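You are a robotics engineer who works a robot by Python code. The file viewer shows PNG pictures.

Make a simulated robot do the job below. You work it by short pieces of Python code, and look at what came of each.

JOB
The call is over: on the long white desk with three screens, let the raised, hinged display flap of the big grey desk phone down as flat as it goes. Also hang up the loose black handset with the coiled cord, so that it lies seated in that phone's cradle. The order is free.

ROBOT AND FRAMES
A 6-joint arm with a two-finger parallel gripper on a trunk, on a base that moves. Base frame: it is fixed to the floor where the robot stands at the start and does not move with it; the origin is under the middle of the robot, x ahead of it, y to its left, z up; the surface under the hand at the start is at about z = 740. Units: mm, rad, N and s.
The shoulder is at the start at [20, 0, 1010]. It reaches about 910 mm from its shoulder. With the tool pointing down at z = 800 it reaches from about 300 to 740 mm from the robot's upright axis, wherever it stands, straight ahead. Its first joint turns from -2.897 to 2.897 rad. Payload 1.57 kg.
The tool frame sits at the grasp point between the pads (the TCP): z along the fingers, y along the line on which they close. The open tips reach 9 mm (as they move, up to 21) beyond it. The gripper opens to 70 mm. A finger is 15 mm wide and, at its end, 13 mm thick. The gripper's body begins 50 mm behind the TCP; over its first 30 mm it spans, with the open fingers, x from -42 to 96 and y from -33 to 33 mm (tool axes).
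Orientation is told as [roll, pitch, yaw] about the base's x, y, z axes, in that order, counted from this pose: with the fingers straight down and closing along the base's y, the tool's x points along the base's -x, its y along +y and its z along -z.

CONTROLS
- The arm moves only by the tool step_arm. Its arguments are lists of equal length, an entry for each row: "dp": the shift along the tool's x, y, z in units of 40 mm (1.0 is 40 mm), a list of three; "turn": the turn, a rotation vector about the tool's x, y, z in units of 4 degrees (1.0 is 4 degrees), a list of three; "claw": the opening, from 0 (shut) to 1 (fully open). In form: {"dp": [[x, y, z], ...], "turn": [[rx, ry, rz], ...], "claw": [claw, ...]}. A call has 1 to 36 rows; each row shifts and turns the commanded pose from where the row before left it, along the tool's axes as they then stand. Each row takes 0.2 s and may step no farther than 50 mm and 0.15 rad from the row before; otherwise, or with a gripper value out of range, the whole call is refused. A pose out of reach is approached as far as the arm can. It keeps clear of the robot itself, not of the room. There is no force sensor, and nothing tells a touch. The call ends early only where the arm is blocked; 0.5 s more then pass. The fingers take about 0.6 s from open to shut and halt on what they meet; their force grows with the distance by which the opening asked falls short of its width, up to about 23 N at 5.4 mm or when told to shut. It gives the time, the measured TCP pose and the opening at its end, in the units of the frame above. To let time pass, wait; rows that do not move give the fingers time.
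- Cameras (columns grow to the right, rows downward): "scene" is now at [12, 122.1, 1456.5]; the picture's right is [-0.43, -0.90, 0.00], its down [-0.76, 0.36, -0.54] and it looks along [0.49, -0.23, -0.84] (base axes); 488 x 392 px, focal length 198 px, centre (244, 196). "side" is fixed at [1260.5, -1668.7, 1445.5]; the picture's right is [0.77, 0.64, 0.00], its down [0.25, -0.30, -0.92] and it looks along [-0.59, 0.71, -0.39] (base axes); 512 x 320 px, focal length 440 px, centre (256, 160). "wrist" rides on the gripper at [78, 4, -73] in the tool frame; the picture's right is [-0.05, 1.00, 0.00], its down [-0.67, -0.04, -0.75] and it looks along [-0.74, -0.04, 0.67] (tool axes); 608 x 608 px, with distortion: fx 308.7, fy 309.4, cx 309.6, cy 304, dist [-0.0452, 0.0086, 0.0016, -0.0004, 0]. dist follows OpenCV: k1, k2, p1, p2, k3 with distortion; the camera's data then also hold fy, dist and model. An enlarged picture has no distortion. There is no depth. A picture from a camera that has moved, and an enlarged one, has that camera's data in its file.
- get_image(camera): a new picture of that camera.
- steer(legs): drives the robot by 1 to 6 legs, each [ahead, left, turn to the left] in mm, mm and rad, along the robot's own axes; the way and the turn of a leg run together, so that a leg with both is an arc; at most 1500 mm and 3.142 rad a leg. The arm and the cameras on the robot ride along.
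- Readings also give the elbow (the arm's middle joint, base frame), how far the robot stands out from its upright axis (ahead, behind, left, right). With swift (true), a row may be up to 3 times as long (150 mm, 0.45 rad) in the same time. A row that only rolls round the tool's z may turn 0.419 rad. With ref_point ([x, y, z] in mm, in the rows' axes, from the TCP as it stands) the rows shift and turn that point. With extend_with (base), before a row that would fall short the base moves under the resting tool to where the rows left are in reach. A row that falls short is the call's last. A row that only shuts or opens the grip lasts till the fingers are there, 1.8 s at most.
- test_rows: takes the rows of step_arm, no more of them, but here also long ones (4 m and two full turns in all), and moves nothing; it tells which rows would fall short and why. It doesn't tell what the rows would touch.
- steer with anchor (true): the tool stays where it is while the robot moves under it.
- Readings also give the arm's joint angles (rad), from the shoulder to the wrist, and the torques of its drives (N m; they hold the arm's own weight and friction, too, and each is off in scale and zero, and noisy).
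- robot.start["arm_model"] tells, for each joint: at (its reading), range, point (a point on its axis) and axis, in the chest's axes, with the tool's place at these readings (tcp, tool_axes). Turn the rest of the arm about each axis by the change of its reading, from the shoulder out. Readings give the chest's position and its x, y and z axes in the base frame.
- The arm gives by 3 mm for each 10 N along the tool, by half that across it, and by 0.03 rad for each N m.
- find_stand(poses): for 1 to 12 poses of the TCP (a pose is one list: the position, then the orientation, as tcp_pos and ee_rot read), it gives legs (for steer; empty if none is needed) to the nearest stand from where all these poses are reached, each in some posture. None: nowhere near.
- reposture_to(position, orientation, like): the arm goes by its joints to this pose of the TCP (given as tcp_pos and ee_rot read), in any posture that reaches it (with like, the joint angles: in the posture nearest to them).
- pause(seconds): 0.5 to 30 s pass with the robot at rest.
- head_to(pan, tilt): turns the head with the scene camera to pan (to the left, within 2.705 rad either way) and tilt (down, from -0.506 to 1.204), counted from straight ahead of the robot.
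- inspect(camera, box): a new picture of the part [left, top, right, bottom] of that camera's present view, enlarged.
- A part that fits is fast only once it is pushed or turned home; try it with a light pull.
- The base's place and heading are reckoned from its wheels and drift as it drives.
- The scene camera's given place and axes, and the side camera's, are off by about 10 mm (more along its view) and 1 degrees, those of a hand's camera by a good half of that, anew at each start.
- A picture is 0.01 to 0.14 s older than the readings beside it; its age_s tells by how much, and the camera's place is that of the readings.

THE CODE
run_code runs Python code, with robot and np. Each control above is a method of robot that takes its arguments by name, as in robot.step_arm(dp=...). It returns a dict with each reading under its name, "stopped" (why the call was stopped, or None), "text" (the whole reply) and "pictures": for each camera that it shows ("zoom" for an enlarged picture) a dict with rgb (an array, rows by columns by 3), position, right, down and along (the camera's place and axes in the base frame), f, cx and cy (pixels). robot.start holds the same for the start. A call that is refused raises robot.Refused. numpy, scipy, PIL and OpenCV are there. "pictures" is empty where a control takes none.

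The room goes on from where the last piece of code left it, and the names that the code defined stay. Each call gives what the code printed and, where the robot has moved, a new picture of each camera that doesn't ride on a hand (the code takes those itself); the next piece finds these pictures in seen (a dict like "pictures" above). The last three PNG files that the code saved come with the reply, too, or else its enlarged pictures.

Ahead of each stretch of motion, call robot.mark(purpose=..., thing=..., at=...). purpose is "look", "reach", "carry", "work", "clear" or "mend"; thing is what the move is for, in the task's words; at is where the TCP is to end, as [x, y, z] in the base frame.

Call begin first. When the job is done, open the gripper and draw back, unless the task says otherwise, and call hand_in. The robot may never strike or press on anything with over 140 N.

Request:
begin()

```text
The code runs in /workdir/runs/start0.
clock: 0.0
tcp_pos: [432.6, 129.0, 1134.4]
ee_rot: [-0.002, 0.002, -0.001]
gripper_width: 69.5
joint angles: [-0.298, 0.098, 0.0, 1.688, 0.0, 1.356, 0.298]
joint torques: [0.7, -11.65, -0.48, -8.17, -0.07, -0.25, -0.06]
elbow: [89.8, 21.8, 1368.3]
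robot x, y, heading: [0.3, 0.2, 0.003]
stands out: [482.0, 374.0, 330.0, 316.0]
chest position: [0.3, 0.5, 1009.3]
chest axes: [[1.0, 0.0, -0.0009], [0.0, 1.0, -0.0011], [0.0009, 0.0011, 1.0]]
head pan, tilt: [-0.44, 0.997]
at 0 s; pictures: scene, side
```

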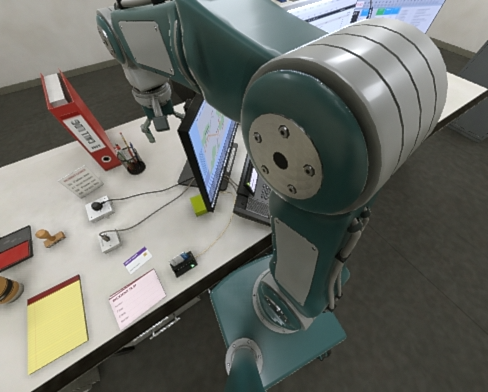

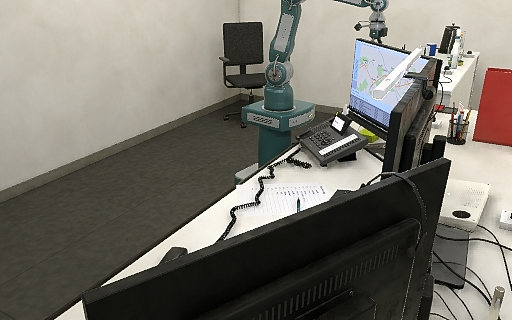

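```python
import json
s=robot.start
for k,v in s.items():
    if k not in('pictures','text'): print(k, v)
for k,p in s['pictures'].items():
    print(k,{a:b for a,b in p.items() if a!='rgb'})
from PIL import Image
def save(p,name):
    Image.fromarray(np.asarray(p['rgb']).astype(np.uint8)).save(name)
r=robot.inspect(camera='side',box=[270,90,400,190]); z1=r['pictures']['zoom']; save(z1,'a.png')
print(r['text'])
r=robot.inspect(camera='side',box=[130,150,350,300]); z2=r['pictures']['zoom']; save(z2,'b.png')
r=robot.get_image(camera='wrist'); w0=r['pictures']['wrist']; save(w0,'c.png')
print({a:b for a,b in w0.items() if a!='rgb'})
```

```text
stopped None
clock 0.0
tcp_pos [432.6, 129.0, 1134.4]
ee_rot [-0.002, 0.002, -0.001]
gripper_width 69.5
joint angles [-0.298, 0.098, 0.0, 1.688, 0.0, 1.356, 0.298]
joint torques [0.7, -11.65, -0.48, -8.17, -0.07, -0.25, -0.06]
elbow [89.8, 21.8, 1368.3]
robot x, y, heading [0.3, 0.2, 0.003]
stands out [482.0, 374.0, 330.0, 316.0]
chest position [0.3, 0.5, 1009.3]
chest axes [[1.0, 0.0, -0.0009], [0.0, 1.0, -0.0011], [0.0009, 0.0011, 1.0]]
head pan, tilt [-0.44, 0.997]
arm_model {'at': [-0.29828, 0.09809, 0.0, 1.68704, 0.00017, 1.35647, 0.29793], 'range': [[-2.86234, 2.86234], [-1.46608, 2.05949], [0.0, 0.0], [0.03491, 2.56563], [-2.86234, 2.86234], [-2.00713, 2.00713], [-3.00197, 3.00197]], 'point': [[19.2, -0.9, -166.4], [19.0, -1.1, 1.1], [29.1, 1.9, 109.3], [88.8, 20.1, 357.9], [203.4, 55.3, 370.9], [430.8, 125.3, 319.4], [430.8, 125.3, 249.4]], 'axis': [[0.0009, 0.0011, -1.0], [-0.2939, 0.9558, 0.0008], [0.0, 0.0, 0.0], [-0.2939, 0.9558, 0.0008], [0.9342, 0.2874, -0.2115], [-0.2939, 0.9558, 0.0009], [0.0009, 0.0012, -1.0]], 'slides': [False, False, False, False, False, False, False], 'tcp': [430.9, 125.5, 128.3], 'tool_axes': [[-1.0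, -0.0004, -0.0009], [-0.0004, 1.0, 0.0012], [0.0009, 0.0012, -1.0]]}
scene {'position': array([  12. ,  122.1, 1456.5]), 'right': array([-0.4256, -0.9049,  0.0014]), 'down': array([-0.7604,  0.3568, -0.5427]), 'along': array([ 0.4906, -0.232 , -0.8399]), 'f': 198.0, 'cx': 244.0, 'cy': 196.0, 'age_s': 0.035}
wrist {'position': array([ 354.7,  132.7, 1208.5]), 'right': array([ 0.0531,  0.9986, -0.0029]), 'down': array([ 0.6682, -0.0334,  0.7433]), 'along': array([ 0.7421, -0.0413, -0.669 ]), 'f': 308.7, 'cx': 309.6, 'cy': 304.0, 'fy': 309.4, 'dist': array([-0.0452,  0.0086,  0.0016, -0.0004,  0.    ]), 'model': 'radial', 'age_s': 0.037}
side {'position': array([ 1260.5, -1668.7,  1445.5]), 'right': array([0.7697, 0.6383, 0.    ]), 'down': array([ 0.2495, -0.3009, -0.9204]), 'along': array([-0.5876,  0.7085, -0.3909]), 'f': 439.6, 'cx': 256.0, 'cy': 160.0, 'age_s': 0.026}
3.20 times; it has an f, cx and cy of its own
{'position': array([ 354.7,  132.7, 1208.5]), 'right': array([ 0.0531,  0.9986, -0.0029]), 'down': array([ 0.6682, -0.0334,  0.7433]), 'along': array([ 0.7421, -0.0413, -0.669 ]), 'f': 308.7, 'cx': 309.6, 'cy': 304.0, 'fy': 309.4, 'dist': array([-0.0452,  0.0086,  0.0016, -0.0004,  0.    ]), 'model': 'radial', 'age_s': 0.037}
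at 0 s; pictures: a.png, b.png, c.png
```

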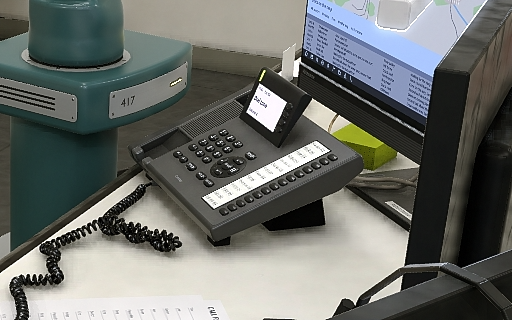

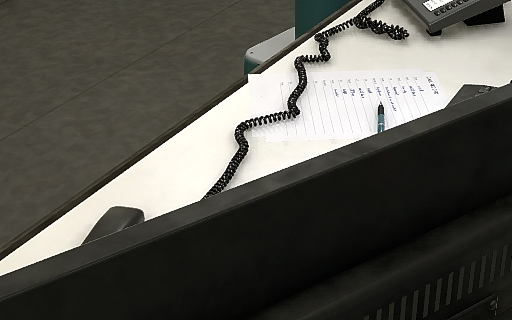

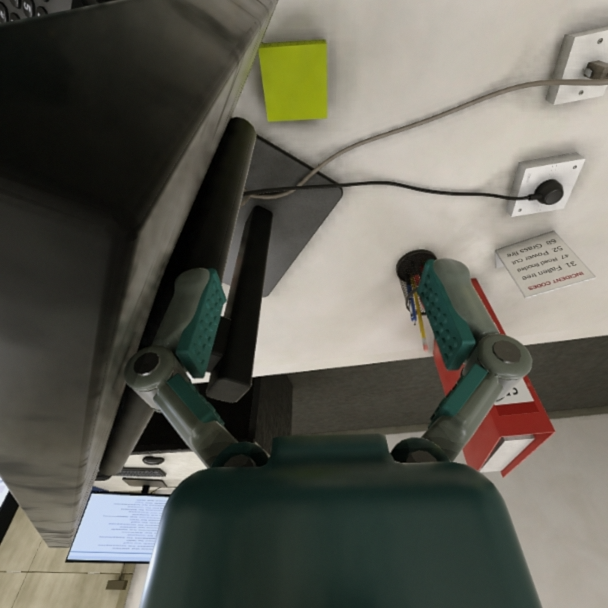

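```python
import cv2
def ray(p,u,v):
    if 'dist' in p and p.get('dist') is not None and np.any(p['dist']):
        K=np.array([[p['f'],0,p['cx']],[0,p.get('fy',p['f']),p['cy']],[0,0,1]])
        x,y=cv2.undistortPoints(np.array([[[u,v]]],float),K,np.array(p['dist']))[0,0]
    else:
        x=(u-p['cx'])/p['f'];y=(v-p['cy'])/p.get('fy',p['f'])
    d=np.array(p['along'])+x*np.array(p['right'])+y*np.array(p['down'])
    return np.array(p['position'],float),d/np.linalg.norm(d)
def onz(p,u,v,z):
    o,d=ray(p,u,v); return o+d*(z-o[2])/d[2]
def proj(p,X):
    X=np.array(X,float)-np.array(p['position'])
    x=X@p['right']/(X@p['along']);y=X@p['down']/(X@p['along'])
    if 'dist' in p and p.get('dist') is not None:
        k1,k2,p1,p2,k3=p['dist'];r2=x*x+y*y
        k=1+k1*r2+k2*r2*r2+k3*r2**3
        x,y=x*k+2*p1*x*y+p2*(r2+2*x*x),y*k+p1*(r2+2*y*y)+2*p2*x*y
    return np.array([p['cx']+p['f']*x,p['cy']+p.get('fy',p['f'])*y])
def tri(*obs):
    A=np.zeros((3,3));b=np.zeros(3);R=[]
    for p,u,v in obs:
        o,d=ray(p,u,v);M=np.eye(3)-np.outer(d,d);A+=M;b+=M@o;R.append((o,M))
    X=np.linalg.solve(A,b)
    return X,[round(float(np.linalg.norm(M@(X-o))),1) for o,M in R]
np.set_printoptions(precision=1,suppress=True)
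sc=s['pictures']['scene'];sd=s['pictures']['side']
print('phone foot',onz(z1,218,243,740),onz(z1,322,226,740))
print('handset',onz(z2,125,215,770))
print('desk edge',onz(z2,0,262,740),onz(z2,245,85,740),onz(z1,140,172,740))
print('desk edge scene',onz(sc,270,235,740),onz(sc,100,348,740),onz(sc,30,390,740), onz(sc,485,90,740))
print('green',onz(z1,368,145,760),onz(sc,198,203,760),onz(w0,295,80,760))
r=robot.inspect(camera='scene',box=[170,110,330,270]); save(r['pictures']['zoom'],'a.png')
r=robot.inspect(camera='side',box=[200,0,512,200]); save(r['pictures']['zoom'],'b.png')
r=robot.inspect(camera='scene',box=[300,0,488,150]); save(r['pictures']['zoom'],'c.png')
```

```text
phone foot [ 444.2 -266.   740. ] [ 517.9 -134.8  740. ]
handset [  479.7 -1047.9   770. ]
desk edge [  403.7 -1180.7   740. ] [ 315.  -645.9  740. ] [ 228.6 -123.4  740. ]
desk edge scene [227.7 -90.2 740. ] [135.3 520.9 740. ] [119.3 693.8 740. ] [  508.7 -1872.3   740. ]
green [448.1 131.8 760. ] [467.9 114.7 760. ] [443.9 108.9 760. ]
at 0 s; pictures: a.png, b.png, c.png
```

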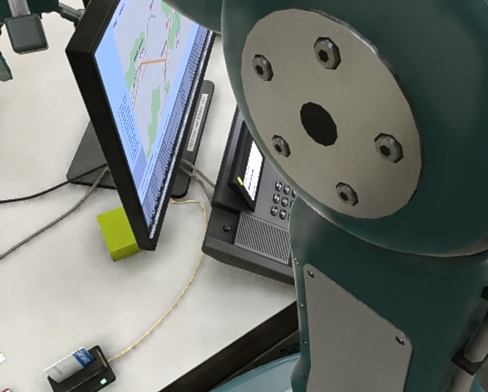

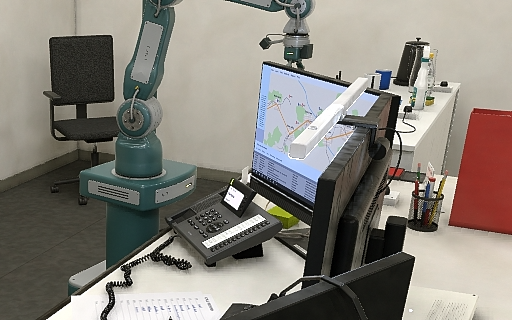

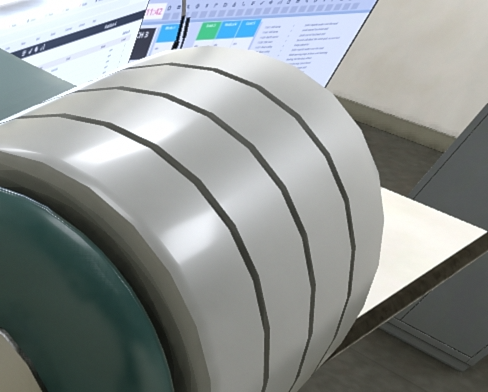

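```python
r=robot.inspect(camera='side',box=[335,10,455,130]); za=r['pictures']['zoom']; save(za,'a.png')
r=robot.inspect(camera='scene',box=[120,60,270,230]); zb=r['pictures']['zoom']; save(zb,'b.png')
r=robot.inspect(camera='side',box=[292,105,376,170]); zc=r['pictures']['zoom']; save(zc,'c.png')
for z in(za,zb,zc): print(z['rgb'].shape,z['f'],z['cx'],z['cy'])
```

```text
(320, 512, 3) 1172.3 -114.7 400.0
(392, 488, 3) 456.6 357.0 313.6
(320, 512, 3) 2164.2 -128.0 270.8
at 0 s; pictures: a.png, b.png, c.png
```

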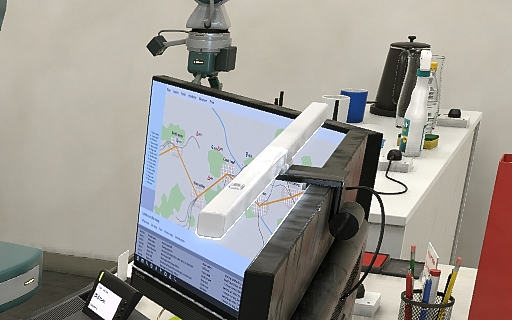

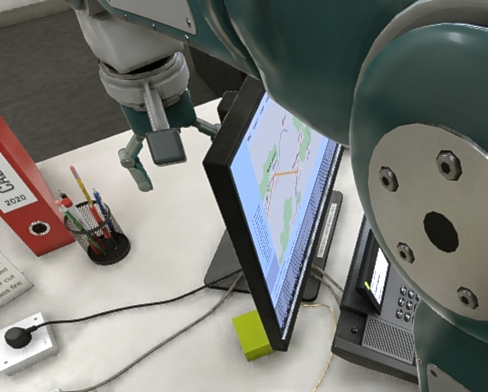

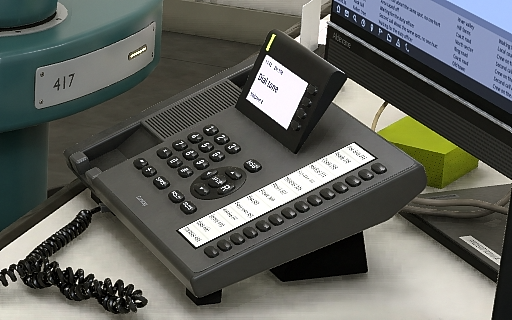

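```python
print('mon TL front',tri((za,153,77),(zb,224,165)))
print('mon BL front',tri((za,133,263),(zb,287,350)))
print('led',tri((zc,271,42),(zb,367,287)))
print('TCP check', proj(za,[432.6,129,1134.4]), proj(zb,[432.6,129,1134.4]))
print('wrist cam', tri((za,157,45),(zb,167,148)))
# monitor top right
TL=tri((za,153,77),(zb,224,165))[0]
print('mon TR',onz(za,372,135,TL[2]))
print('mid mon',onz(za,340,130,TL[2]+20),onz(za,245,270,TL[2]+20))
print('lamp',onz(za,318,104,TL[2]+50),onz(za,212,213,TL[2]+50))
print('right mon',onz(sd,447,160,TL[2]),onz(sd,85,292,TL[2]))
```

```text
mon TL front (array([ 359.9,   87.9, 1188.3]), [0.3, 0.3])
mon BL front (array([346. ,  83.6, 875.6]), [8.5, 8.5])
led (array([377.4, -66.2, 896.5]), [1.3, 1.3])
TCP check [203.2 112.7] [178.6 176.6]
wrist cam (array([ 341.2,  127.6, 1232.5]), [0.5, 0.5])
mon TR [ 804.2 -203.8 1188.3]
mid mon [ 801.2 -309.5 1208.3] [ 949.2 -898.7 1208.3]
lamp [ 781.5 -335.5 1238.3] [ 910.1 -875.6 1238.3]
right mon [ 1093.9 -1020.1  1188.3] [  947.5 -1526.2  1188.3]
at 0 s; pictures: none, as the robot has not moved
```

```python
r=robot.inspect(camera='scene',box=[80,220,400,392]); z=r['pictures']['zoom']; im=(np.clip((z['rgb']/255.)**0.6,0,1)*255).astype(np.uint8); Image.fromarray(im).resize((976,784)).save('a.png')
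r=robot.inspect(camera='side',box=[190,80,330,220]); z=r['pictures']['zoom']; zd=z; Image.fromarray(z['rgb']).resize((1024,640)).save('b.png')
r=robot.inspect(camera='side',box=[140,220,230,280]); z=r['pictures']['zoom']; ze=z; Image.fromarray(z['rgb']).resize((1024,640)).save('c.png')
```

```text
at 0 s; pictures: a.png, b.png, c.png
```

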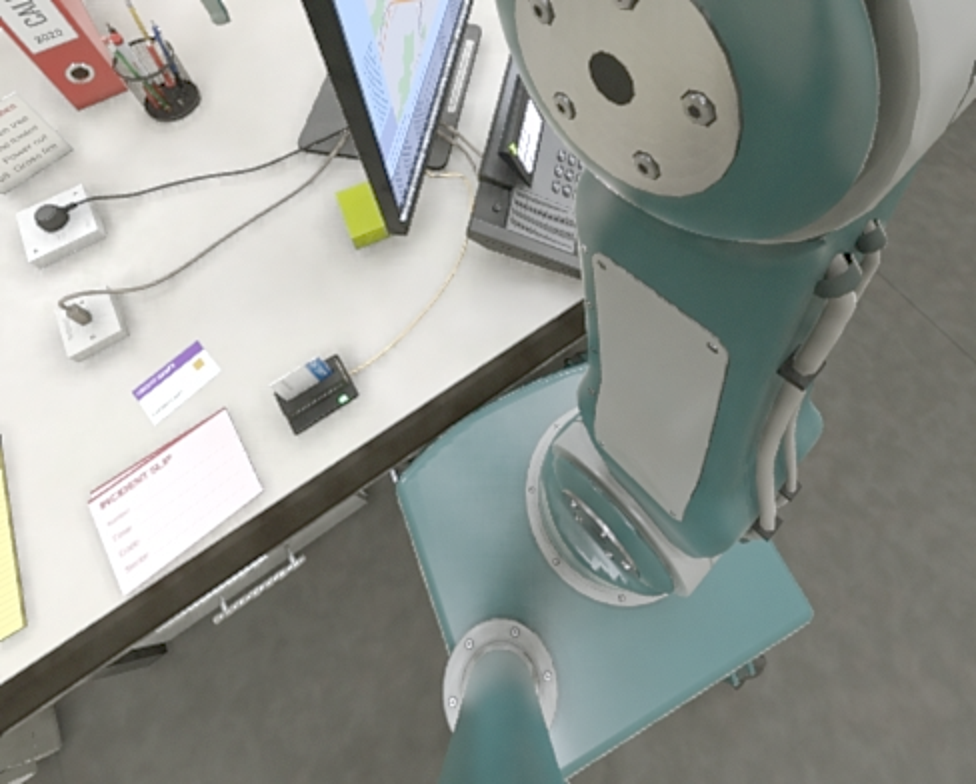

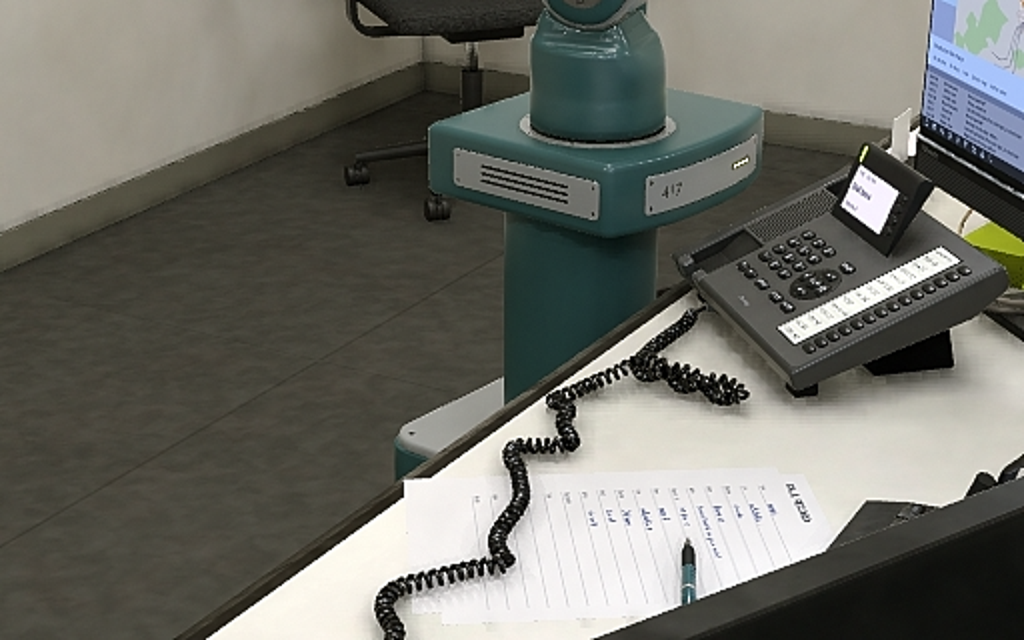

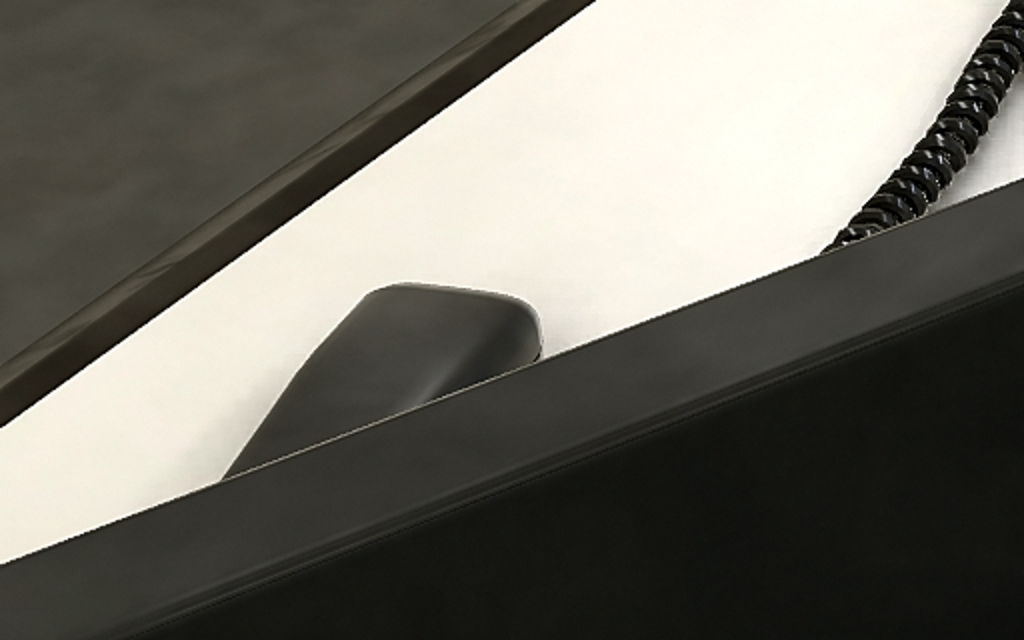

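```python
from scipy.spatial.transform import Rotation as Rot, Slerp
from scipy.interpolate import PchipInterpolator, CubicSpline
R0=np.diag([-1.,1,-1])
def Rof(e): return Rot.from_euler('xyz',e).as_matrix()@R0
def eof(R): return Rot.from_matrix(R@R0.T).as_euler('xyz')
def Rtool(yaw,tilt=0,roll=0):
    # yaw deg; tilt deg: fingers lean toward the yaw direction
    return Rot.from_euler('z',yaw,degrees=True).as_matrix()@Rot.from_euler('y',-tilt,degrees=True).as_matrix()@Rot.from_euler('x',roll,degrees=True).as_matrix()@R0
cur={'p':np.array(s['tcp_pos']),'R':Rof(s['ee_rot']),'c':1.0,'r':s}
def upd(r):
    cur['p']=np.array(r['tcp_pos'],float);cur['R']=Rof(r['ee_rot']);cur['r']=r
    print('t',r['clock'],'tcp',r['tcp_pos'],'rot',r['ee_rot'],'w',r['gripper_width'],'stopped',r['stopped'])
    print(' q',r['joint angles'],'tau',r['joint torques'],'base',r['robot x, y, heading'],'elbow',r['elbow'])
def plan(wps,v=40,w=0.12,ease=True,p0=None,Rs=None,c0=None):
    # wps: list of (p,R,claw); smooth path through them
    P=[cur['p'] if p0 is None else np.array(p0,float)];RR=[cur['R'] if Rs is None else Rs];C=[cur['c'] if c0 is None else c0]
    for p,R,c in wps:
        P.append(np.array(p,float) if p is not None else P[-1]);RR.append(R if R is not None else RR[-1]);C.append(c if c is not None else C[-1])
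    T=[0]
    for i in range(1,len(P)):
        a=Rot.from_matrix(RR[i-1].T@RR[i]).magnitude()
        T.append(T[-1]+max(np.linalg.norm(P[i]-P[i-1])/v,a/w,1e-3))
    T=np.array(T);P=np.array(P)
    fp=PchipInterpolator(T,P);sl=Slerp(T,Rot.from_matrix(np.array(RR)))
    n=max(1,int(np.ceil(T[-1]))+(1 if ease and T[-1]>2 else 0))
    while True:
        wt=np.ones(n)
        if ease and n>3: wt[0]=0.55;wt[-1]=0.45
        ts=np.clip(np.concatenate([[0],np.cumsum(wt)])/wt.sum()*T[-1],0,T[-1])
        ps=fp(ts);Rs_=sl(ts).as_matrix();cs=np.interp(ts,T,C)
        dp=[Rs_[i].T@(ps[i+1]-ps[i]) for i in range(n)]
        tr=[Rot.from_matrix(Rs_[i].T@Rs_[i+1]).as_rotvec() for i in range(n)]
        if max(np.linalg.norm(d) for d in dp)<49 and max(np.linalg.norm(t) for t in tr)<0.147: break
        n+=1
    return dict(dp=[(d/40).tolist() for d in dp],turn=[(np.degrees(t)/4).tolist() for t in tr],claw=[float(np.clip(c,0,1)) for c in cs[1:]])
def test(rows):
    r=robot.test_rows(**rows);print(len(rows['dp']),'rows:',r['text']);return r
def go(rows):
    r=robot.step_arm(**rows);cur['c']=rows['claw'][-1];upd(r);return r
rows=plan([([425,160,1190],Rtool(0),1),([385,160,1245],Rtool(12),0.8),([300,110,1250],Rtool(48),0.0)])
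t=test(rows)
print(robot.find_stand(poses=[[300,110,1250,0,0,0.84]])['text'])
```

```text
10 rows: every row is in reach
legs: []
at 0 s; pictures: scene, side
```

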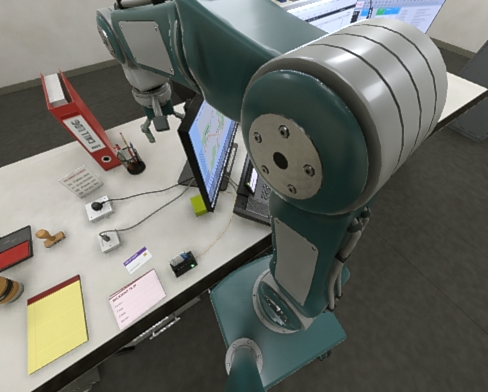

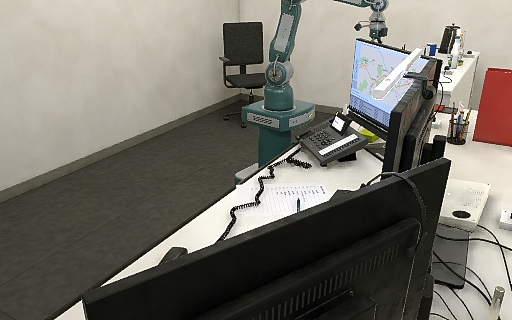

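```python
robot.mark(purpose='reach',thing='display flap of the desk phone',at=[285,-410,1250])
r=go(rows)
if not r['stopped']:
    r=robot.steer(legs=[[-45,-560,0.16]]);upd(r);print(r['text'])
    w1=robot.get_image(camera='wrist')['pictures']['wrist'];save(w1,'a.png')
```

```text
t 3.2 tcp [299.4, 107.4, 1252.6] rot [-0.002, 0.001, 0.84] w 0.0 stopped None
 q [-0.365, -0.253, 0.0, 1.721, -0.002, 1.672, -0.476] tau [0.99, -4.02, -0.71, -8.01, -0.02, -0.22, 0.01] base [0.3, 0.2, 0.003] elbow [-30.8, -16.5, 1369.0]
t 6.6 tcp [282.0, -401.6, 1252.5] rot [0.0, -0.001, 1.03] w 0.0 stopped None
 q [-0.363, -0.255, 0.0, 1.723, 0.002, 1.67, -0.478] tau [0.89, -4.89, -0.79, -7.64, 0.02, -0.23, -0.01] base [1.1, -560.2, 0.188] elbow [-17.4, -586.9, 1370.9]
clock: 6.6
tcp_pos: [282.0, -401.6, 1252.5]
ee_rot: [0.0, -0.001, 1.03]
gripper_width: 0.0
joint angles: [-0.363, -0.255, 0.0, 1.723, 0.002, 1.67, -0.478]
joint torques: [0.89, -4.89, -0.79, -7.64, 0.02, -0.23, -0.01]
elbow: [-17.4, -586.9, 1370.9]
robot x, y, heading: [1.1, -560.2, 0.188]
stands out: [358.0, 371.0, 321.0, 328.0]
chest position: [8.6, -562.3, 1008.6]
chest axes: [[0.982, 0.1888, -0.0005], [-0.1888, 0.982, -0.0007], [0.0003, 0.0008, 1.0]]
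head pan, tilt: [-0.44, 0.997]
at 7 s; pictures: scene, side, a.png
```

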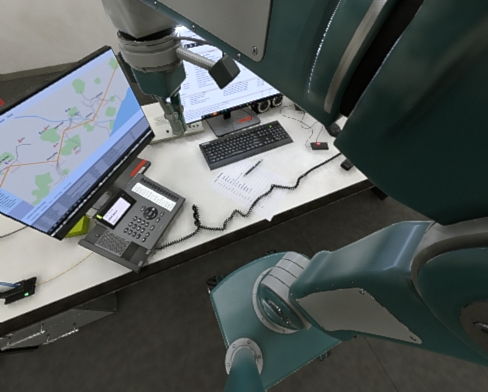

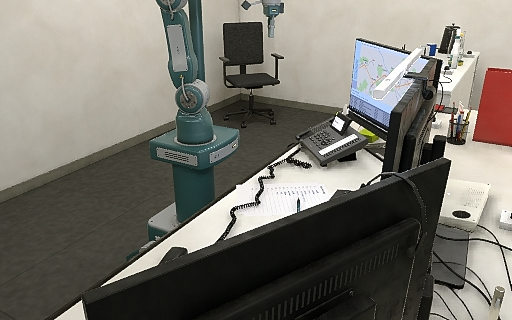

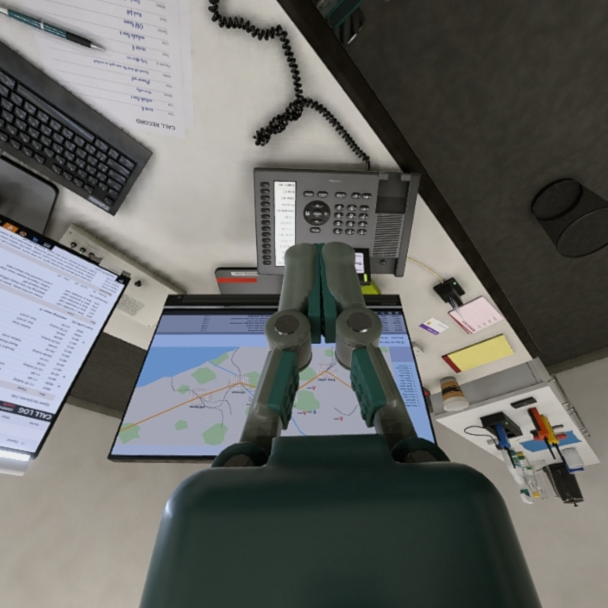

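```python
def zoom(cam,box,name=None,gamma=1.0,scale=2,rot=False):
    p=robot.inspect(camera=cam,box=box)['pictures']['zoom']
    if name: show(p,name,gamma,scale)
    return p
def show(p,name,gamma=1.0,scale=2,pts=None,box=None):
    im=(np.clip((p['rgb']/255.)**gamma,0,1)*255).astype(np.uint8)
    im=cv2.resize(im,None,fx=scale,fy=scale,interpolation=cv2.INTER_CUBIC)
    if pts is not None:
        for X in pts:
            X=np.atleast_2d(X)
            uv=np.array([(proj(p,x)+0.5)*scale-0.5 for x in X])
            if len(uv)==1: cv2.circle(im,tuple(int(round(a)) for a in uv[0]),3,(255,0,0),-1)
            else: cv2.polylines(im,[np.round(uv*16).astype(np.int32)],False,(255,0,0),1,cv2.LINE_AA,4)
    if box is not None: im=im[int(box[1]*scale):int(box[3]*scale),int(box[0]*scale):int(box[2]*scale)]
    Image.fromarray(im).save(name)
sc1=seen['scene']
zs1=zoom('scene',[65,160,205,280],'a.png',0.7)
zw1=zoom('wrist',[245,130,435,320],'b.png',0.7,scale=2)
zh1=zoom('scene',[290,100,390,190],'c.png',0.7)
```

```text
at 7 s; pictures: a.png, b.png, c.png
```

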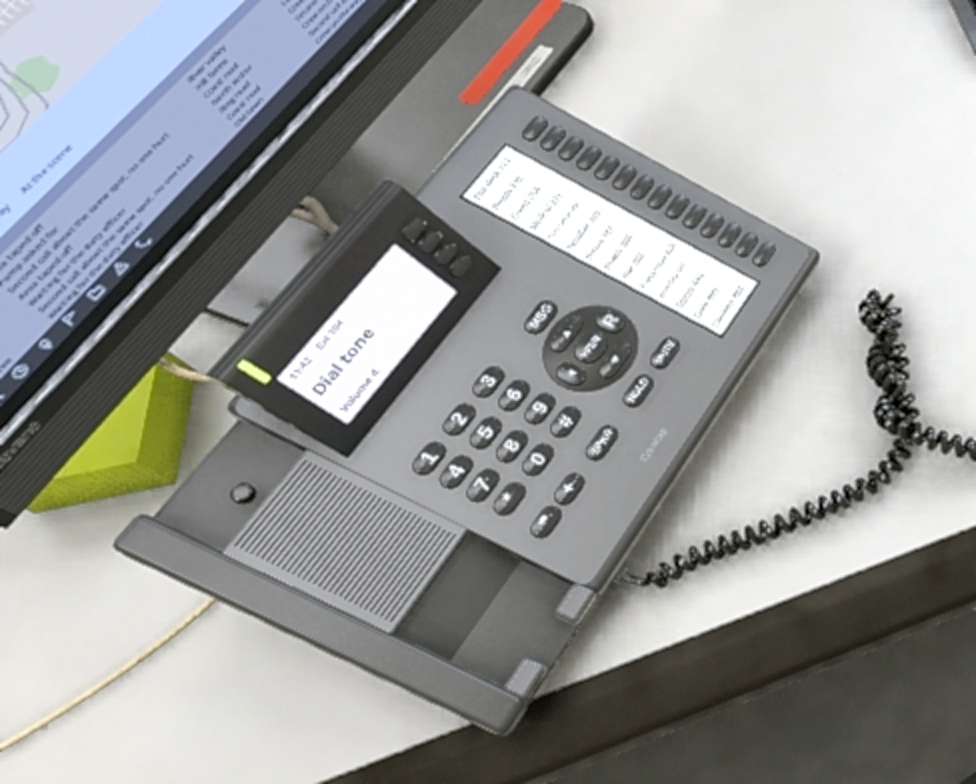

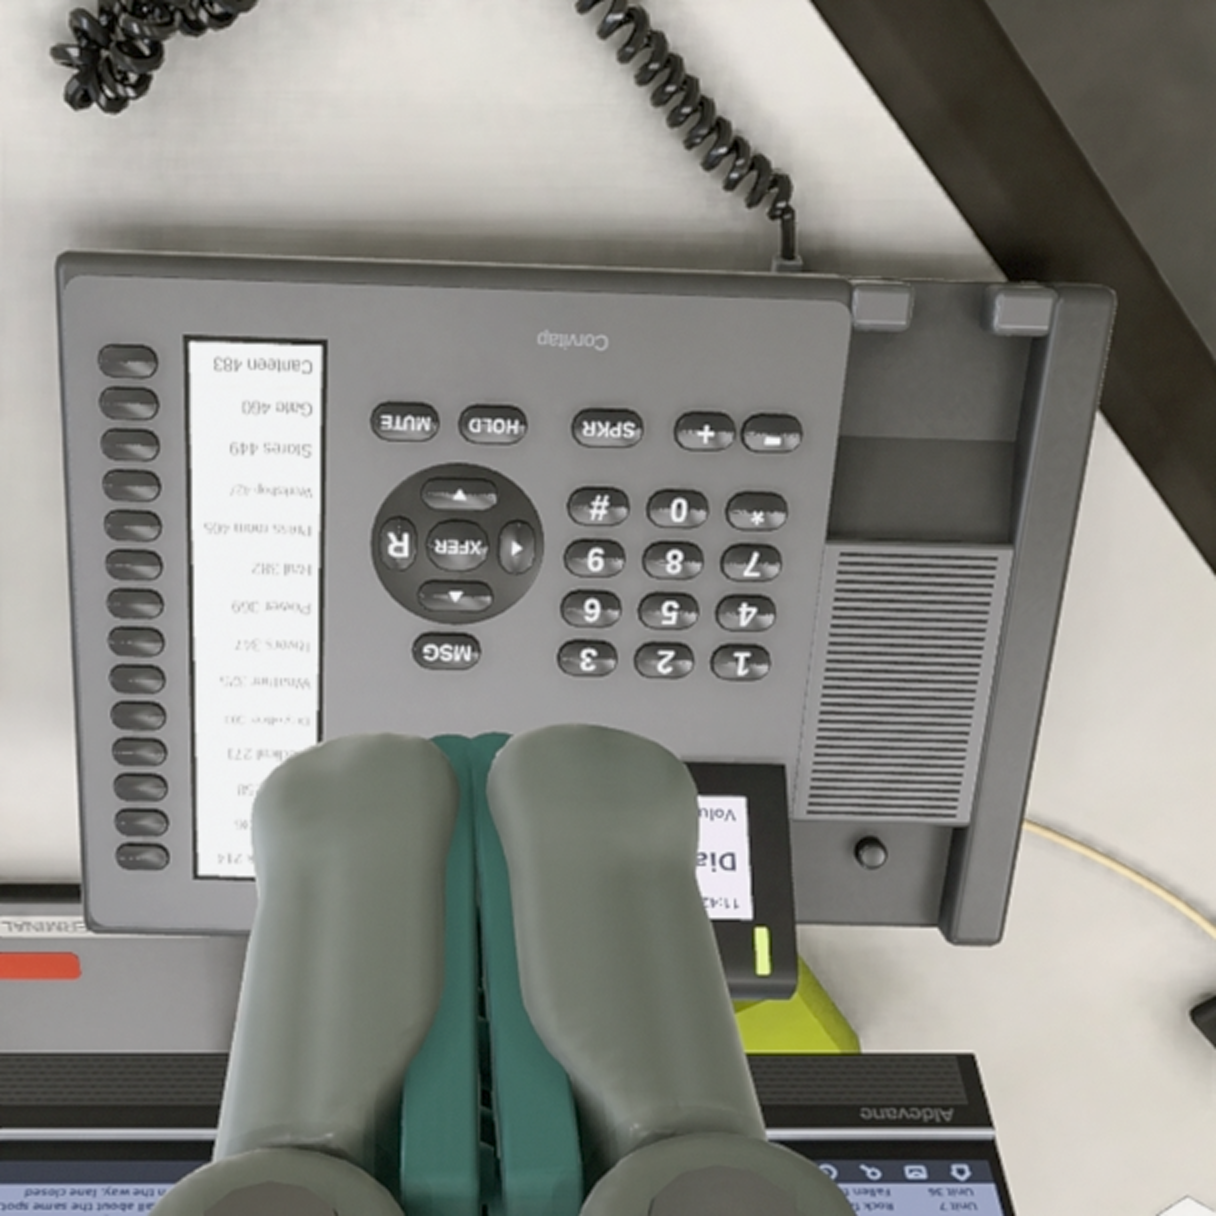

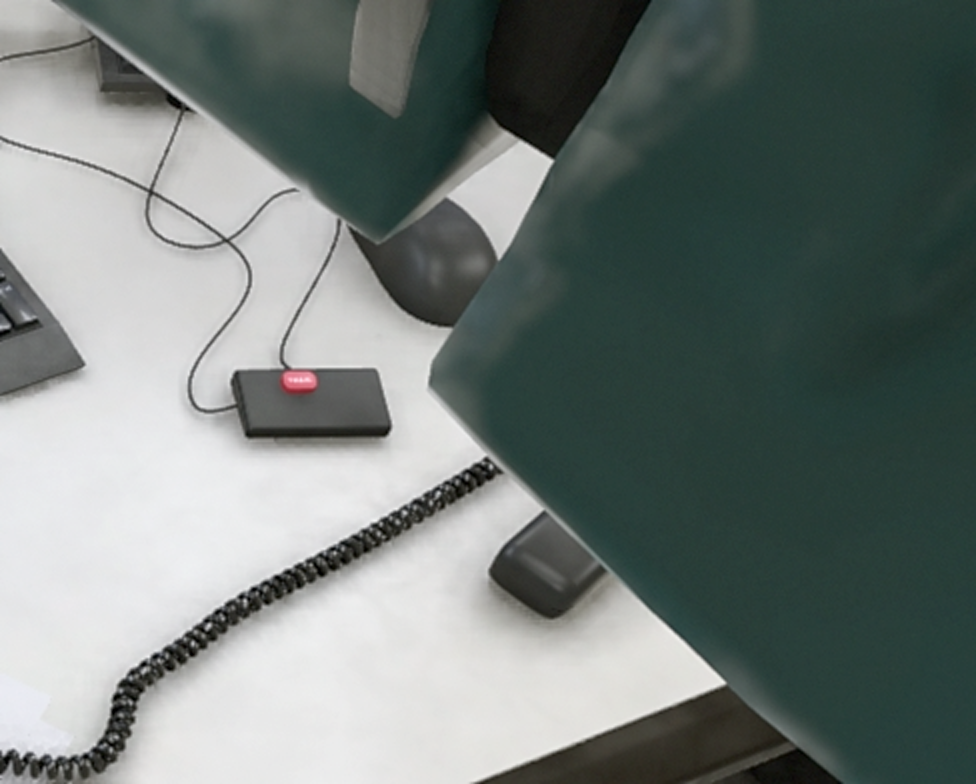

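```python
zc=zoom('side',[292,108,377,168],'a.png',0.7,scale=3)
zs2=zoom('scene',[90,180,145,235],'b.png',0.6,scale=2)
zs3=zoom('scene',[75,215,160,280],'c.png',0.6,scale=2)
```

```text
at 7 s; pictures: a.png, b.png, c.png
```

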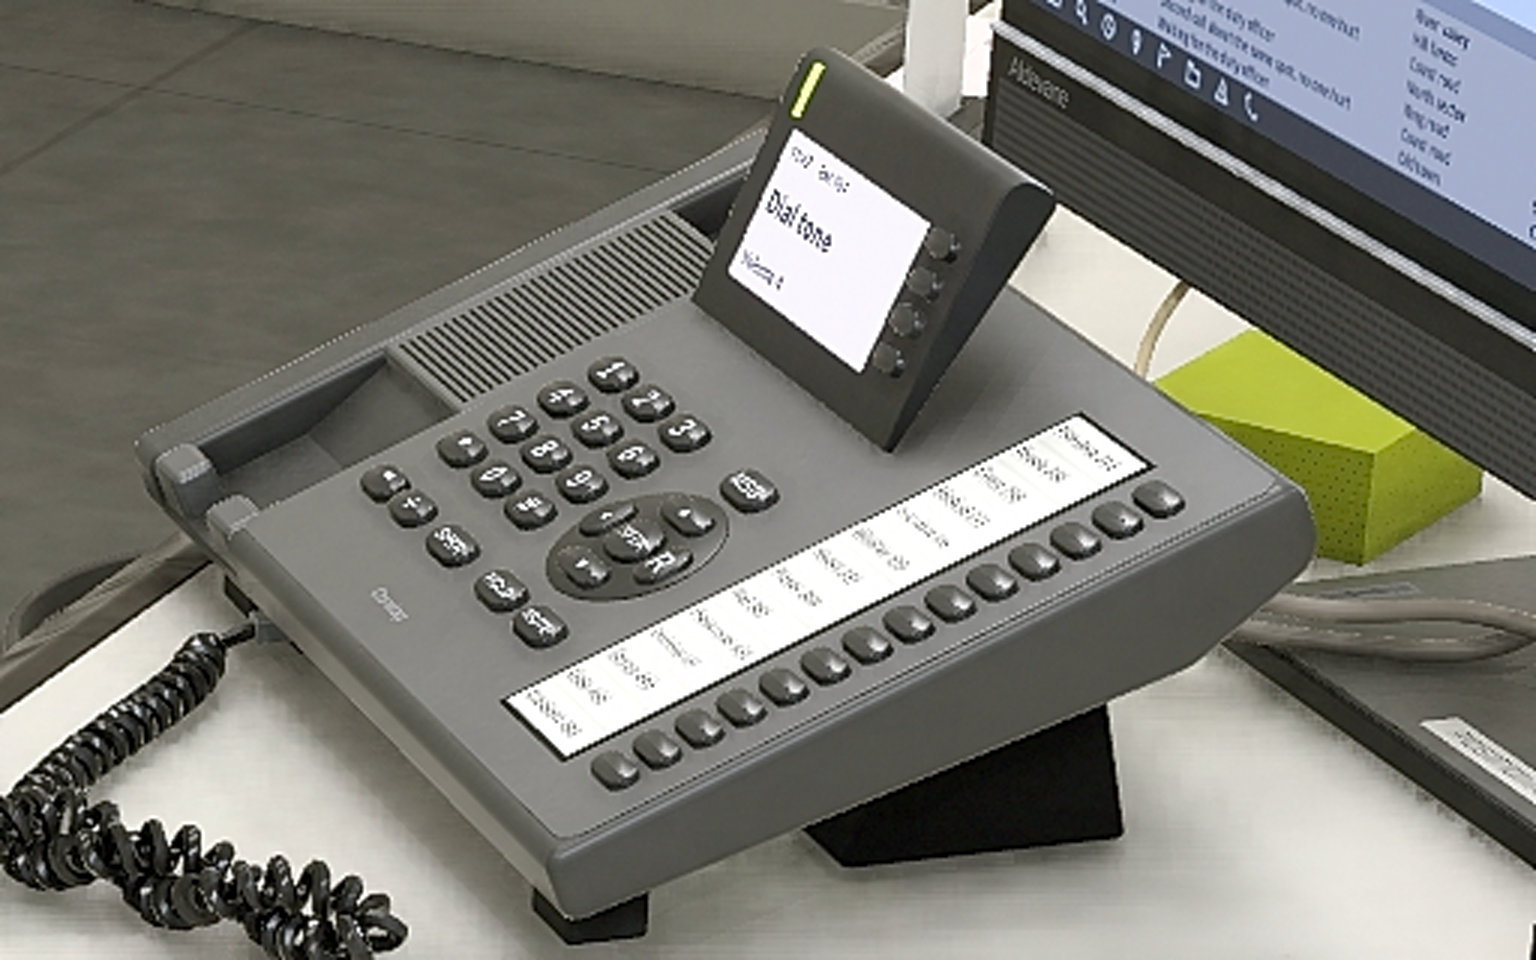

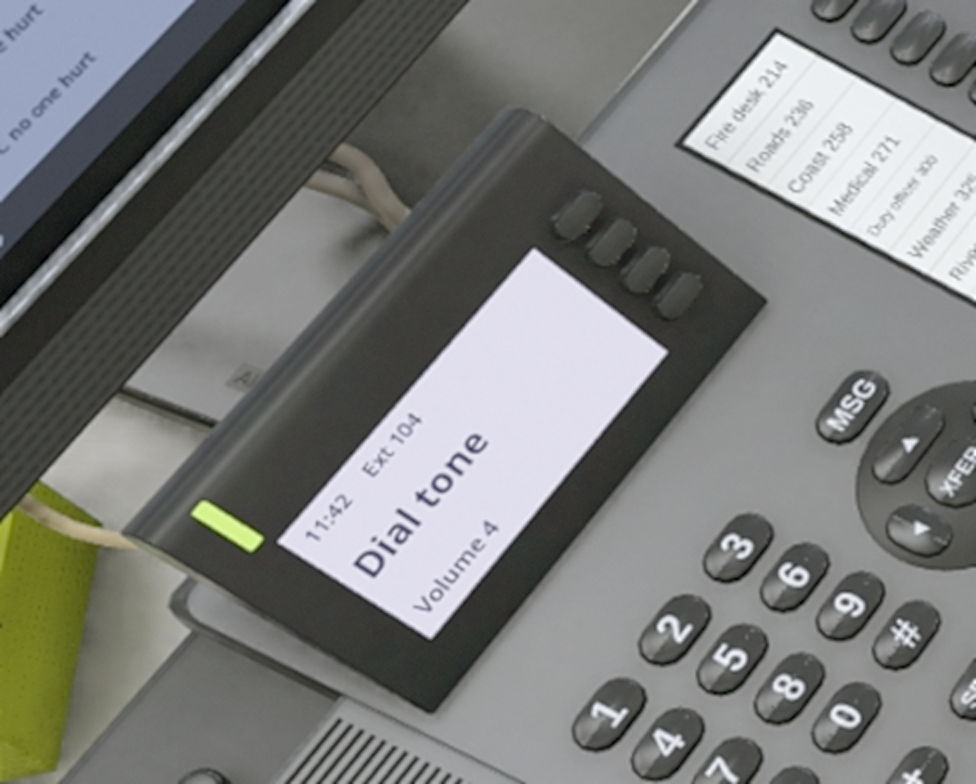

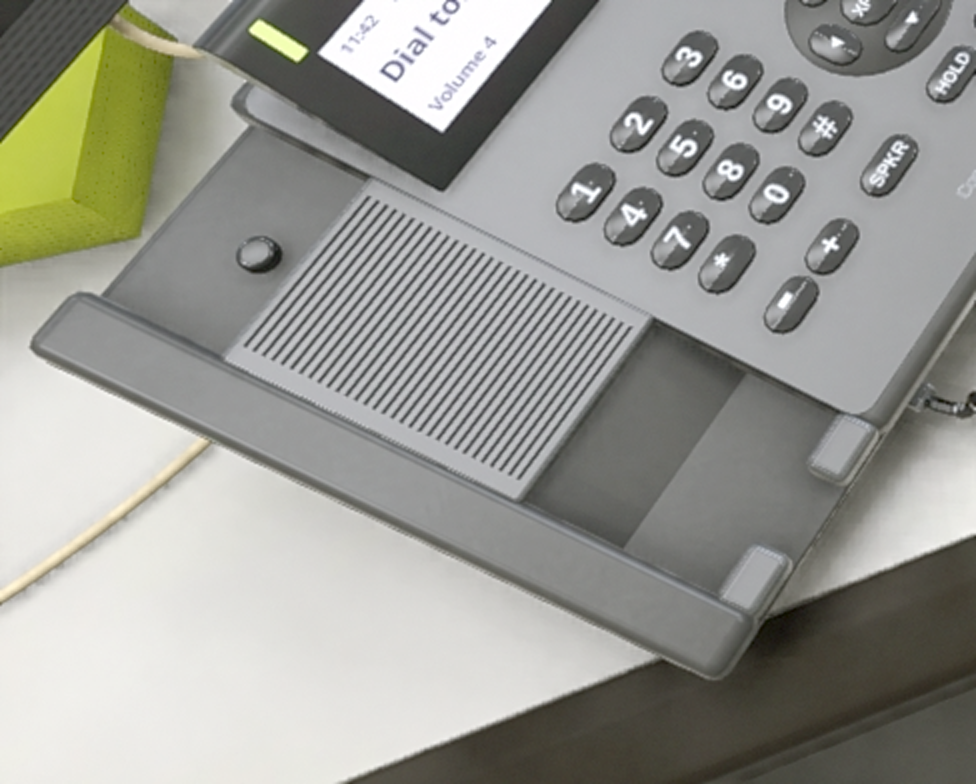

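```python
from scipy.optimize import least_squares
OBS=[]  # (name, pic, camkey, u, v)
def add(p,key,scale,d):
    for n,(u,v) in d.items(): OBS.append((n,p,key,(u+0.5)/scale-0.5,(v+0.5)/scale-0.5))
add(zs1,'scene',2,{'k1':(428,457),'k2':(459,419),'k3':(488,381),'ks':(508,498),'kh':(566,421),'k0':(538,458),'km':(544,521),'mute':(665,352),'msg':(541,317),'xfer':(591,347),
 'lFL':(722,335),'lFR':(759,281),'lBL':(461,198),'lBR':(506,145),'lk1':(763,252),'lk14':(535,127),'hook':(243,491),'gTR':(308,451),'gBR':(466,528),'gBL':(390,632),'gTL':(224,553),
 'led':(254,372),'dTL':(277,381),'dBL':(347,425),'dBR':(456,292),'dTR':(394,243),'fBL':(347,456),'fBR':(501,267)})
add(zw1,'wrist',2,{'k1':(741,662),'k2':(665,660),'k3':(588,658),'ks':(757,511),'kh':(599,506),'k0':(678,508),'km':(772,432),'mute':(405,421),'msg':(447,650),'xfer':(458,545),
 'lFL':(322,344),'lFR':(188,341),'lBR':(197,875),'lk1':(128,361),'lk14':(142,856),'hook':(871,851),'gBR':(828,541),'gBL':(1013,545),'gTL':(968,825),'gTR':(793,819),
 'led':(762,950),'dTL':(753,919),'dBL':(747,797),'fBL':(786,765)})
add(zc,'side',3,{'k1':(614,372),'k2':(650,401),'k3':(686,431),'ks':(463,446),'kh':(531,508),'k0':(496,477),'km':(386,481),'mute':(541,624),'msg':(750,488),'xfer':(636,538),
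 'lFL':(506,701),'lFR':(567,757),'lBL':(1080,416),'lBR':(1152,466),'lk1':(616,768),'lk14':(1160,497),'gBL':(388,346),'gTL':(668,211),
 'led':(808,89),'dTL':(794,128),'dBL':(728,272),'dBR':(862,374),'dTR':(931,225),'fBL':(692,297),'fBR':(890,451)})
PRI={'wrist':(4,0.008),'scene':(8,0.015),'side':(15,0.02)}
CE={k:np.zeros(6) for k in PRI}
def corr(p,key,e=None):
    e=CE[key] if e is None else e
    M=np.array([p['right'],p['down'],p['along']]).T
    M=Rot.from_matrix(M).as_matrix()
    q=dict(p);q['position']=np.array(p['position'])+M@e[:3]
    M2=M@Rot.from_rotvec(e[3:]).as_matrix();q['right'],q['down'],q['along']=M2.T
    return q
PT={}
def BA(extra=None,verbose=True):
    names=sorted({o[0] for o in OBS if sum(1 for a in OBS if a[0]==o[0])>1});keys=list(PRI)
    ob=[o for o in OBS if o[0] in names]
    X0=[tri(*[(corr(o[1],o[2]),o[3],o[4]) for o in ob if o[0]==n])[0] for n in names]
    x0=np.concatenate([np.concatenate([CE[k] for k in keys]),np.ravel(X0)]);nk=6*len(keys)
    def f(x):
        E={k:x[6*i:6*i+6] for i,k in enumerate(keys)};X=dict(zip(names,x[nk:].reshape(-1,3)));cache={};res=[]
        for n,p,k,u,v in ob:
            if id(p) not in cache: cache[id(p)]=corr(p,k,E[k])
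            res.append((proj(cache[id(p)],X[n])-[u,v])/1.0)
        for k in keys: res.append(E[k][:3]/PRI[k][0]);res.append(E[k][3:]/PRI[k][1])
        if extra: res.append(np.atleast_1d(extra(X,E)))
        return np.concatenate(res)
    so=least_squares(f,x0,x_scale='jac',loss='soft_l1',f_scale=2)
    for i,k in enumerate(keys): CE[k]=so.x[6*i:6*i+6]
    PT.update(zip(names,so.x[nk:].reshape(-1,3)))
    rr=so.fun[:2*len(ob)].reshape(-1,2)
    print('rms',np.sqrt((rr**2).mean()),[(o[0],o[2],a) for o,a in zip(ob,rr) if np.linalg.norm(a)>2.5])
    for k in keys: print(k,CE[k][:3],np.degrees(CE[k][3:]))
BA()
for n in PT: print(n,PT[n])
```

```text
rms 0.2658133531067547 []
wrist [0.2 0.5 0.1] [-0.1 -0.1  0.1]
scene [1.9 1.1 1.9] [-0.3 -0.3 -0.3]
side [ 1.1 -3.  -1.5] [-0.1 -0.1  0.4]
dBL [368.4 -83.6 844.3]
dBR [ 436.9 -133.1  844.1]
dTL [378.  -70.5 883.1]
dTR [ 446.7 -120.2  883.1]
fBL [355.5 -79.6 833.6]
fBR [ 456.  -150.9  832.5]
gBL [268.4 -93.4 804.1]
gBR [ 314.  -128.5  807.1]
gTL [316.2 -26.8 836.2]
gTR [362.3 -61.2 836.9]
hook [347.9 -31.1 833.9]
k0 [ 347.1 -161.9  803.6]
k1 [ 352.5 -113.5  820.7]
k2 [ 371.8 -127.4  820.5]
k3 [ 391.3 -141.4  820.5]
kh [ 366.5 -175.7  803.4]
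km [ 314.  -163.1  795.1]
ks [ 327.8 -147.6  803.7]
lBL [ 499.  -133.4  846.6]
lBR [ 531.2 -157.1  847.3]
lFL [ 411.  -256.4  786. ]
lFR [ 442.6 -279.   786.4]
led [378.6 -65.7 892.9]
lk1 [ 459.7 -284.8  789.7]
lk14 [ 541.6 -172.7  846.2]
msg [ 426.  -168.2  820.3]
mute [ 401.9 -227.   795.2]
xfer [ 406.9 -191.   809. ]
at 7 s; pictures: none, as the robot has not moved
```

```python
def unit(a): a=np.array(a,float);return a/np.linalg.norm(a)
def phoneframe():
    global U,V,N,O,PF
    u=unit((PT['lk1']-PT['km'])*0+(PT['mute']-PT['km'])+(PT['k3']-PT['k1'])+(PT['kh']-PT['ks'])+(PT['dBR']-PT['dBL'])+(PT['dTR']-PT['dTL']))
    v=unit((PT['lk14']-PT['lk1'])+(PT['lBL']-PT['lFL'])+(PT['lBR']-PT['lFR']))
    print('u',np.round(u,4).tolist(),'v',np.round(v,4).tolist(),'yaw',np.degrees(np.arctan2(u[1],u[0]))+90,np.degrees(np.arctan2(v[1],v[0])),'slope',np.degrees(np.arcsin(v[2])))
    yaw=(np.arctan2(u[1],u[0])+np.pi/2+np.arctan2(v[1],v[0]))/2;sl=np.arcsin(v[2])
    U=np.array([np.sin(yaw),-np.cos(yaw),0]);V=np.array([np.cos(yaw)*np.cos(sl),np.sin(yaw)*np.cos(sl),np.sin(sl)]);N=np.cross(U,V)
    O=np.mean([PT[k] for k in('lFL','lFR','lBL','lBR')],0)
    O=O+U*((PT['fBL']-O)@U)+V*(((PT['fBL']+PT['fBR'])/2-O)@V)
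    PF=np.array([U,V,N]).T
    return np.degrees(yaw),np.degrees(sl)
YAW,SL=phoneframe()
toP=lambda X:PF.T@(np.array(X)-O)
frP=lambda a:O+PF@np.array(a,float)
print(YAW,SL,O)
for n in PT: print(n,toP(PT[n]))
def onplane(p,key,scale,u,v,ax,val):
    o,d=ray(corr(p,key),(u+0.5)/scale-0.5,(v+0.5)/scale-0.5);o=toP(o);d=PF.T@d
    return o+d*(val-o[ax])/d[ax]
def tri2(*ob):
    X,e=tri(*[(corr(p,k),(u+0.5)/sc_-0.5,(v+0.5)/sc_-0.5) for p,k,sc_,u,v in ob]);return X,e
ur=toP(PT['fBR'])[0]
print('flap side profile')
for uv in[(890,451),(1003,205),(1012,190),(1030,183),(1050,190),(1056,205),(1010,285),(950,365)]: print(uv,onplane(zc,'side',3,*uv,0,ur))
print('phone side profile')
X,e=tri2((zc,'side',3,553,848),(zw1,'wrist',2,60,268),(zs1,'scene',2,818,254));print('FR corner',toP(X),e)
X,e=tri2((zc,'side',3,1290,487),(zw1,'wrist',2,90,925),(zs1,'scene',2,512,88));print('BR corner',toP(X),e)
X,e=tri2((zc,'side',3,182,457),(zw1,'wrist',2,1024,308),(zs3,'scene',2,755,577));print('stop L',toP(X),e)
X,e=tri2((zc,'side',3,233,510),(zw1,'wrist',2,880,303),(zs3,'scene',2,843,445));print('stop R',toP(X),e)
X,e=tri2((zc,'side',3,310,437),(zw1,'wrist',2,1016,441),(zs3,'scene',2,625,548));print('pocket crease L',toP(X),e)
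X,e=tri2((zw1,'wrist',2,838,436),(zs3,'scene',2,745,372));print('pocket crease R',toP(X),e)
X,e=tri2((zw1,'wrist',2,938,925),(zs3,'scene',2,103,297));print('ear pocket floor back L',toP(X),e)
X,e=tri2((zw1,'wrist',2,997,942),(zs3,'scene',2,33,345));print('rail back L',toP(X),e)
X,e=tri2((zw1,'wrist',2,1112,292),(zs3,'scene',2,716,675),(zc,'side',3,138,440));print('rail front L',toP(X),e)
X,e=tri2((zw1,'wrist',2,975,1054),(zs1,'scene',2,5,527));print('mon bottom L',X,toP(X),e)
X,e=tri2((zw1,'wrist',2,993,1135),(zc,'side',3,995,27));print('mon silver L',X,toP(X),e)
X,e=tri2((w1,'wrist',1,437,457),(sc1,'scene',1,0,93));print('x',X,e)
print('mon TR',tri2((w1,'wrist',1,108,458),(sc1,'scene',1,107,47),(za,'side',1,372,135)))
print('mon TL',tri2((w1,'wrist',1,438,457),(za,'side',1,153,77)))
```

```text
u [0.8099, -0.5866, -0.0017] v [0.5438, 0.7511, 0.3744] yaw 54.0828985026678 54.095774242943456 slope 21.988025483231006
54.089336372805626 21.988025483231006 [356.3 -78.6 831.3]
dBL [12.8  7.7 11. ]
dBR [97.3  7.6 10.7]
dTL [12.8 37.3 40.9]
dTR [97.6 37.3 40.9]
fBL [ 0.  -0.3  2.6]
fBR [123.2   0.3   1.2]
gBL [-62.5 -69.1  -1.4]
gBR [ -4.9 -69.5   2. ]
gTL [-62.9  18.9  -2.3]
gTR [-5.3 18.4 -1.3]
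hook [-34.6  32.  -10.1]
k0 [ 41.5 -77.9   1.7]
k1 [ 17.5 -32.2   1.6]
k2 [ 41.2 -32.2   1.4]
k3 [ 65.2 -32.2   1.4]
kh [ 65.2 -77.9   1.4]
km [  15.3 -100.1    1.4]
ks [ 17.4 -77.7   1.6]
lBL [147.7  42.1  -0.5]
lBR [187.7  42.1   0.3]
lFL [ 148.6 -120.7   -0. ]
lFR [ 187.4 -120.4    0.2]
led [10.6 44.8 48.3]
lk1 [ 204.7 -114.3    1.3]
lk14 [205.3  35.6   1.7]
msg [109.  -33.5   1.7]
mute [ 124.  -100.2    1.6]
xfer [107.  -65.3   2.3]
flap side profile
(890, 451) [123.2   0.3   1.2]
(1003, 205) [123.2  48.1  50.1]
(1012, 190) [123.2  51.5  52.8]
(1030, 183) [123.2  56.4  52.3]
(1050, 190) [123.2  60.8  48. ]
(1056, 205) [123.2  61.1  43.4]
(1010, 285) [123.2  43.4  28.8]
(950, 365) [123.2  22.2  15.8]
phone side profile
FR corner [ 222.5 -139.8   -0.7] [0.3, 1.6, 1.5]
BR corner [222.5  61.6  -2.2] [0.3, 1.2, 1.1]
stop L [ -54.1 -136.1    0.1] [0.4, 0.3, 0.4]
stop R [ -12.5 -136.2   -0.5] [0.2, 0.5, 0.4]
pocket crease L [-62.1 -98.4 -15.6] [0.2, 0.7, 0.5]
pocket crease R [ -6.4 -98.9  -8.5] [0.3, 0.3]
ear pocket floor back L [-62.2  58.5 -14.5] [0.2, 0.2]
rail back L [-80.1  60.6  -5.2] [0.2, 0.2]
rail front L [ -80.  -141.2   -2.3] [0.7, 1.1, 0.8]
mon bottom L [356.5  81.4 833.8] [-93.7 121.2 -46.2] [0.6, 0.6]
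mon silver L [357.   80.1 872.4] [-92.5 134.9 -10.1] [0.8, 0.8]
x [ 305.3 -202.4 1285.4] [27.5, 27.5]
mon TR (array([ 807. , -204.3, 1184.6]), [4.2, 4.1, 0.6])
mon TL (array([ 362.7,   87.6, 1184. ]), [0.2, 0.2])
at 7 s; pictures: none, as the robot has not moved
```

```python
def toolpts(L): return [cur['p']+cur['R']@np.array(a,float) for a in L]
tp=toolpts([[0,0,0],[0,0,21],[7.5,0,21],[-7.5,0,21],[0,13,21],[0,-13,21],[0,0,-50],[96,0,-50],[-42,0,-50]])
zg=zoom('side',[230,0,316,54]);show(corr(zg,'side'),'a.png',0.8,2,pts=tp)
zg2=zoom('scene',[115,25,255,150]);show(corr(zg2,'scene'),'b.png',0.8,2,pts=tp)
for uv in [(1120,835),(850,866),(570,945),(645,932)]:
    o,d=ray(corr(zc,'side'),(uv[0]+.5)/3-.5,(uv[1]+.5)/3-.5);X=o+d*(740-o[2])/d[2];print(X,toP(X),(X-O)@unit([V[0],V[1],0]))
```

```text
[ 522.7 -138.6  740. ] [ 170.    11.2 -102.9] 48.914850143481814
[ 479.1 -199.1  740. ] [170.1 -57.9 -75. ] -25.624518450110756
[ 449.9 -285.2  740. ] [ 197.  -138.4  -42.5] -112.45574133581613
[ 460.2 -266.9  740. ] [ 194.6 -119.1  -50.3] -91.57681508715932
at 7 s; pictures: a.png, b.png
```

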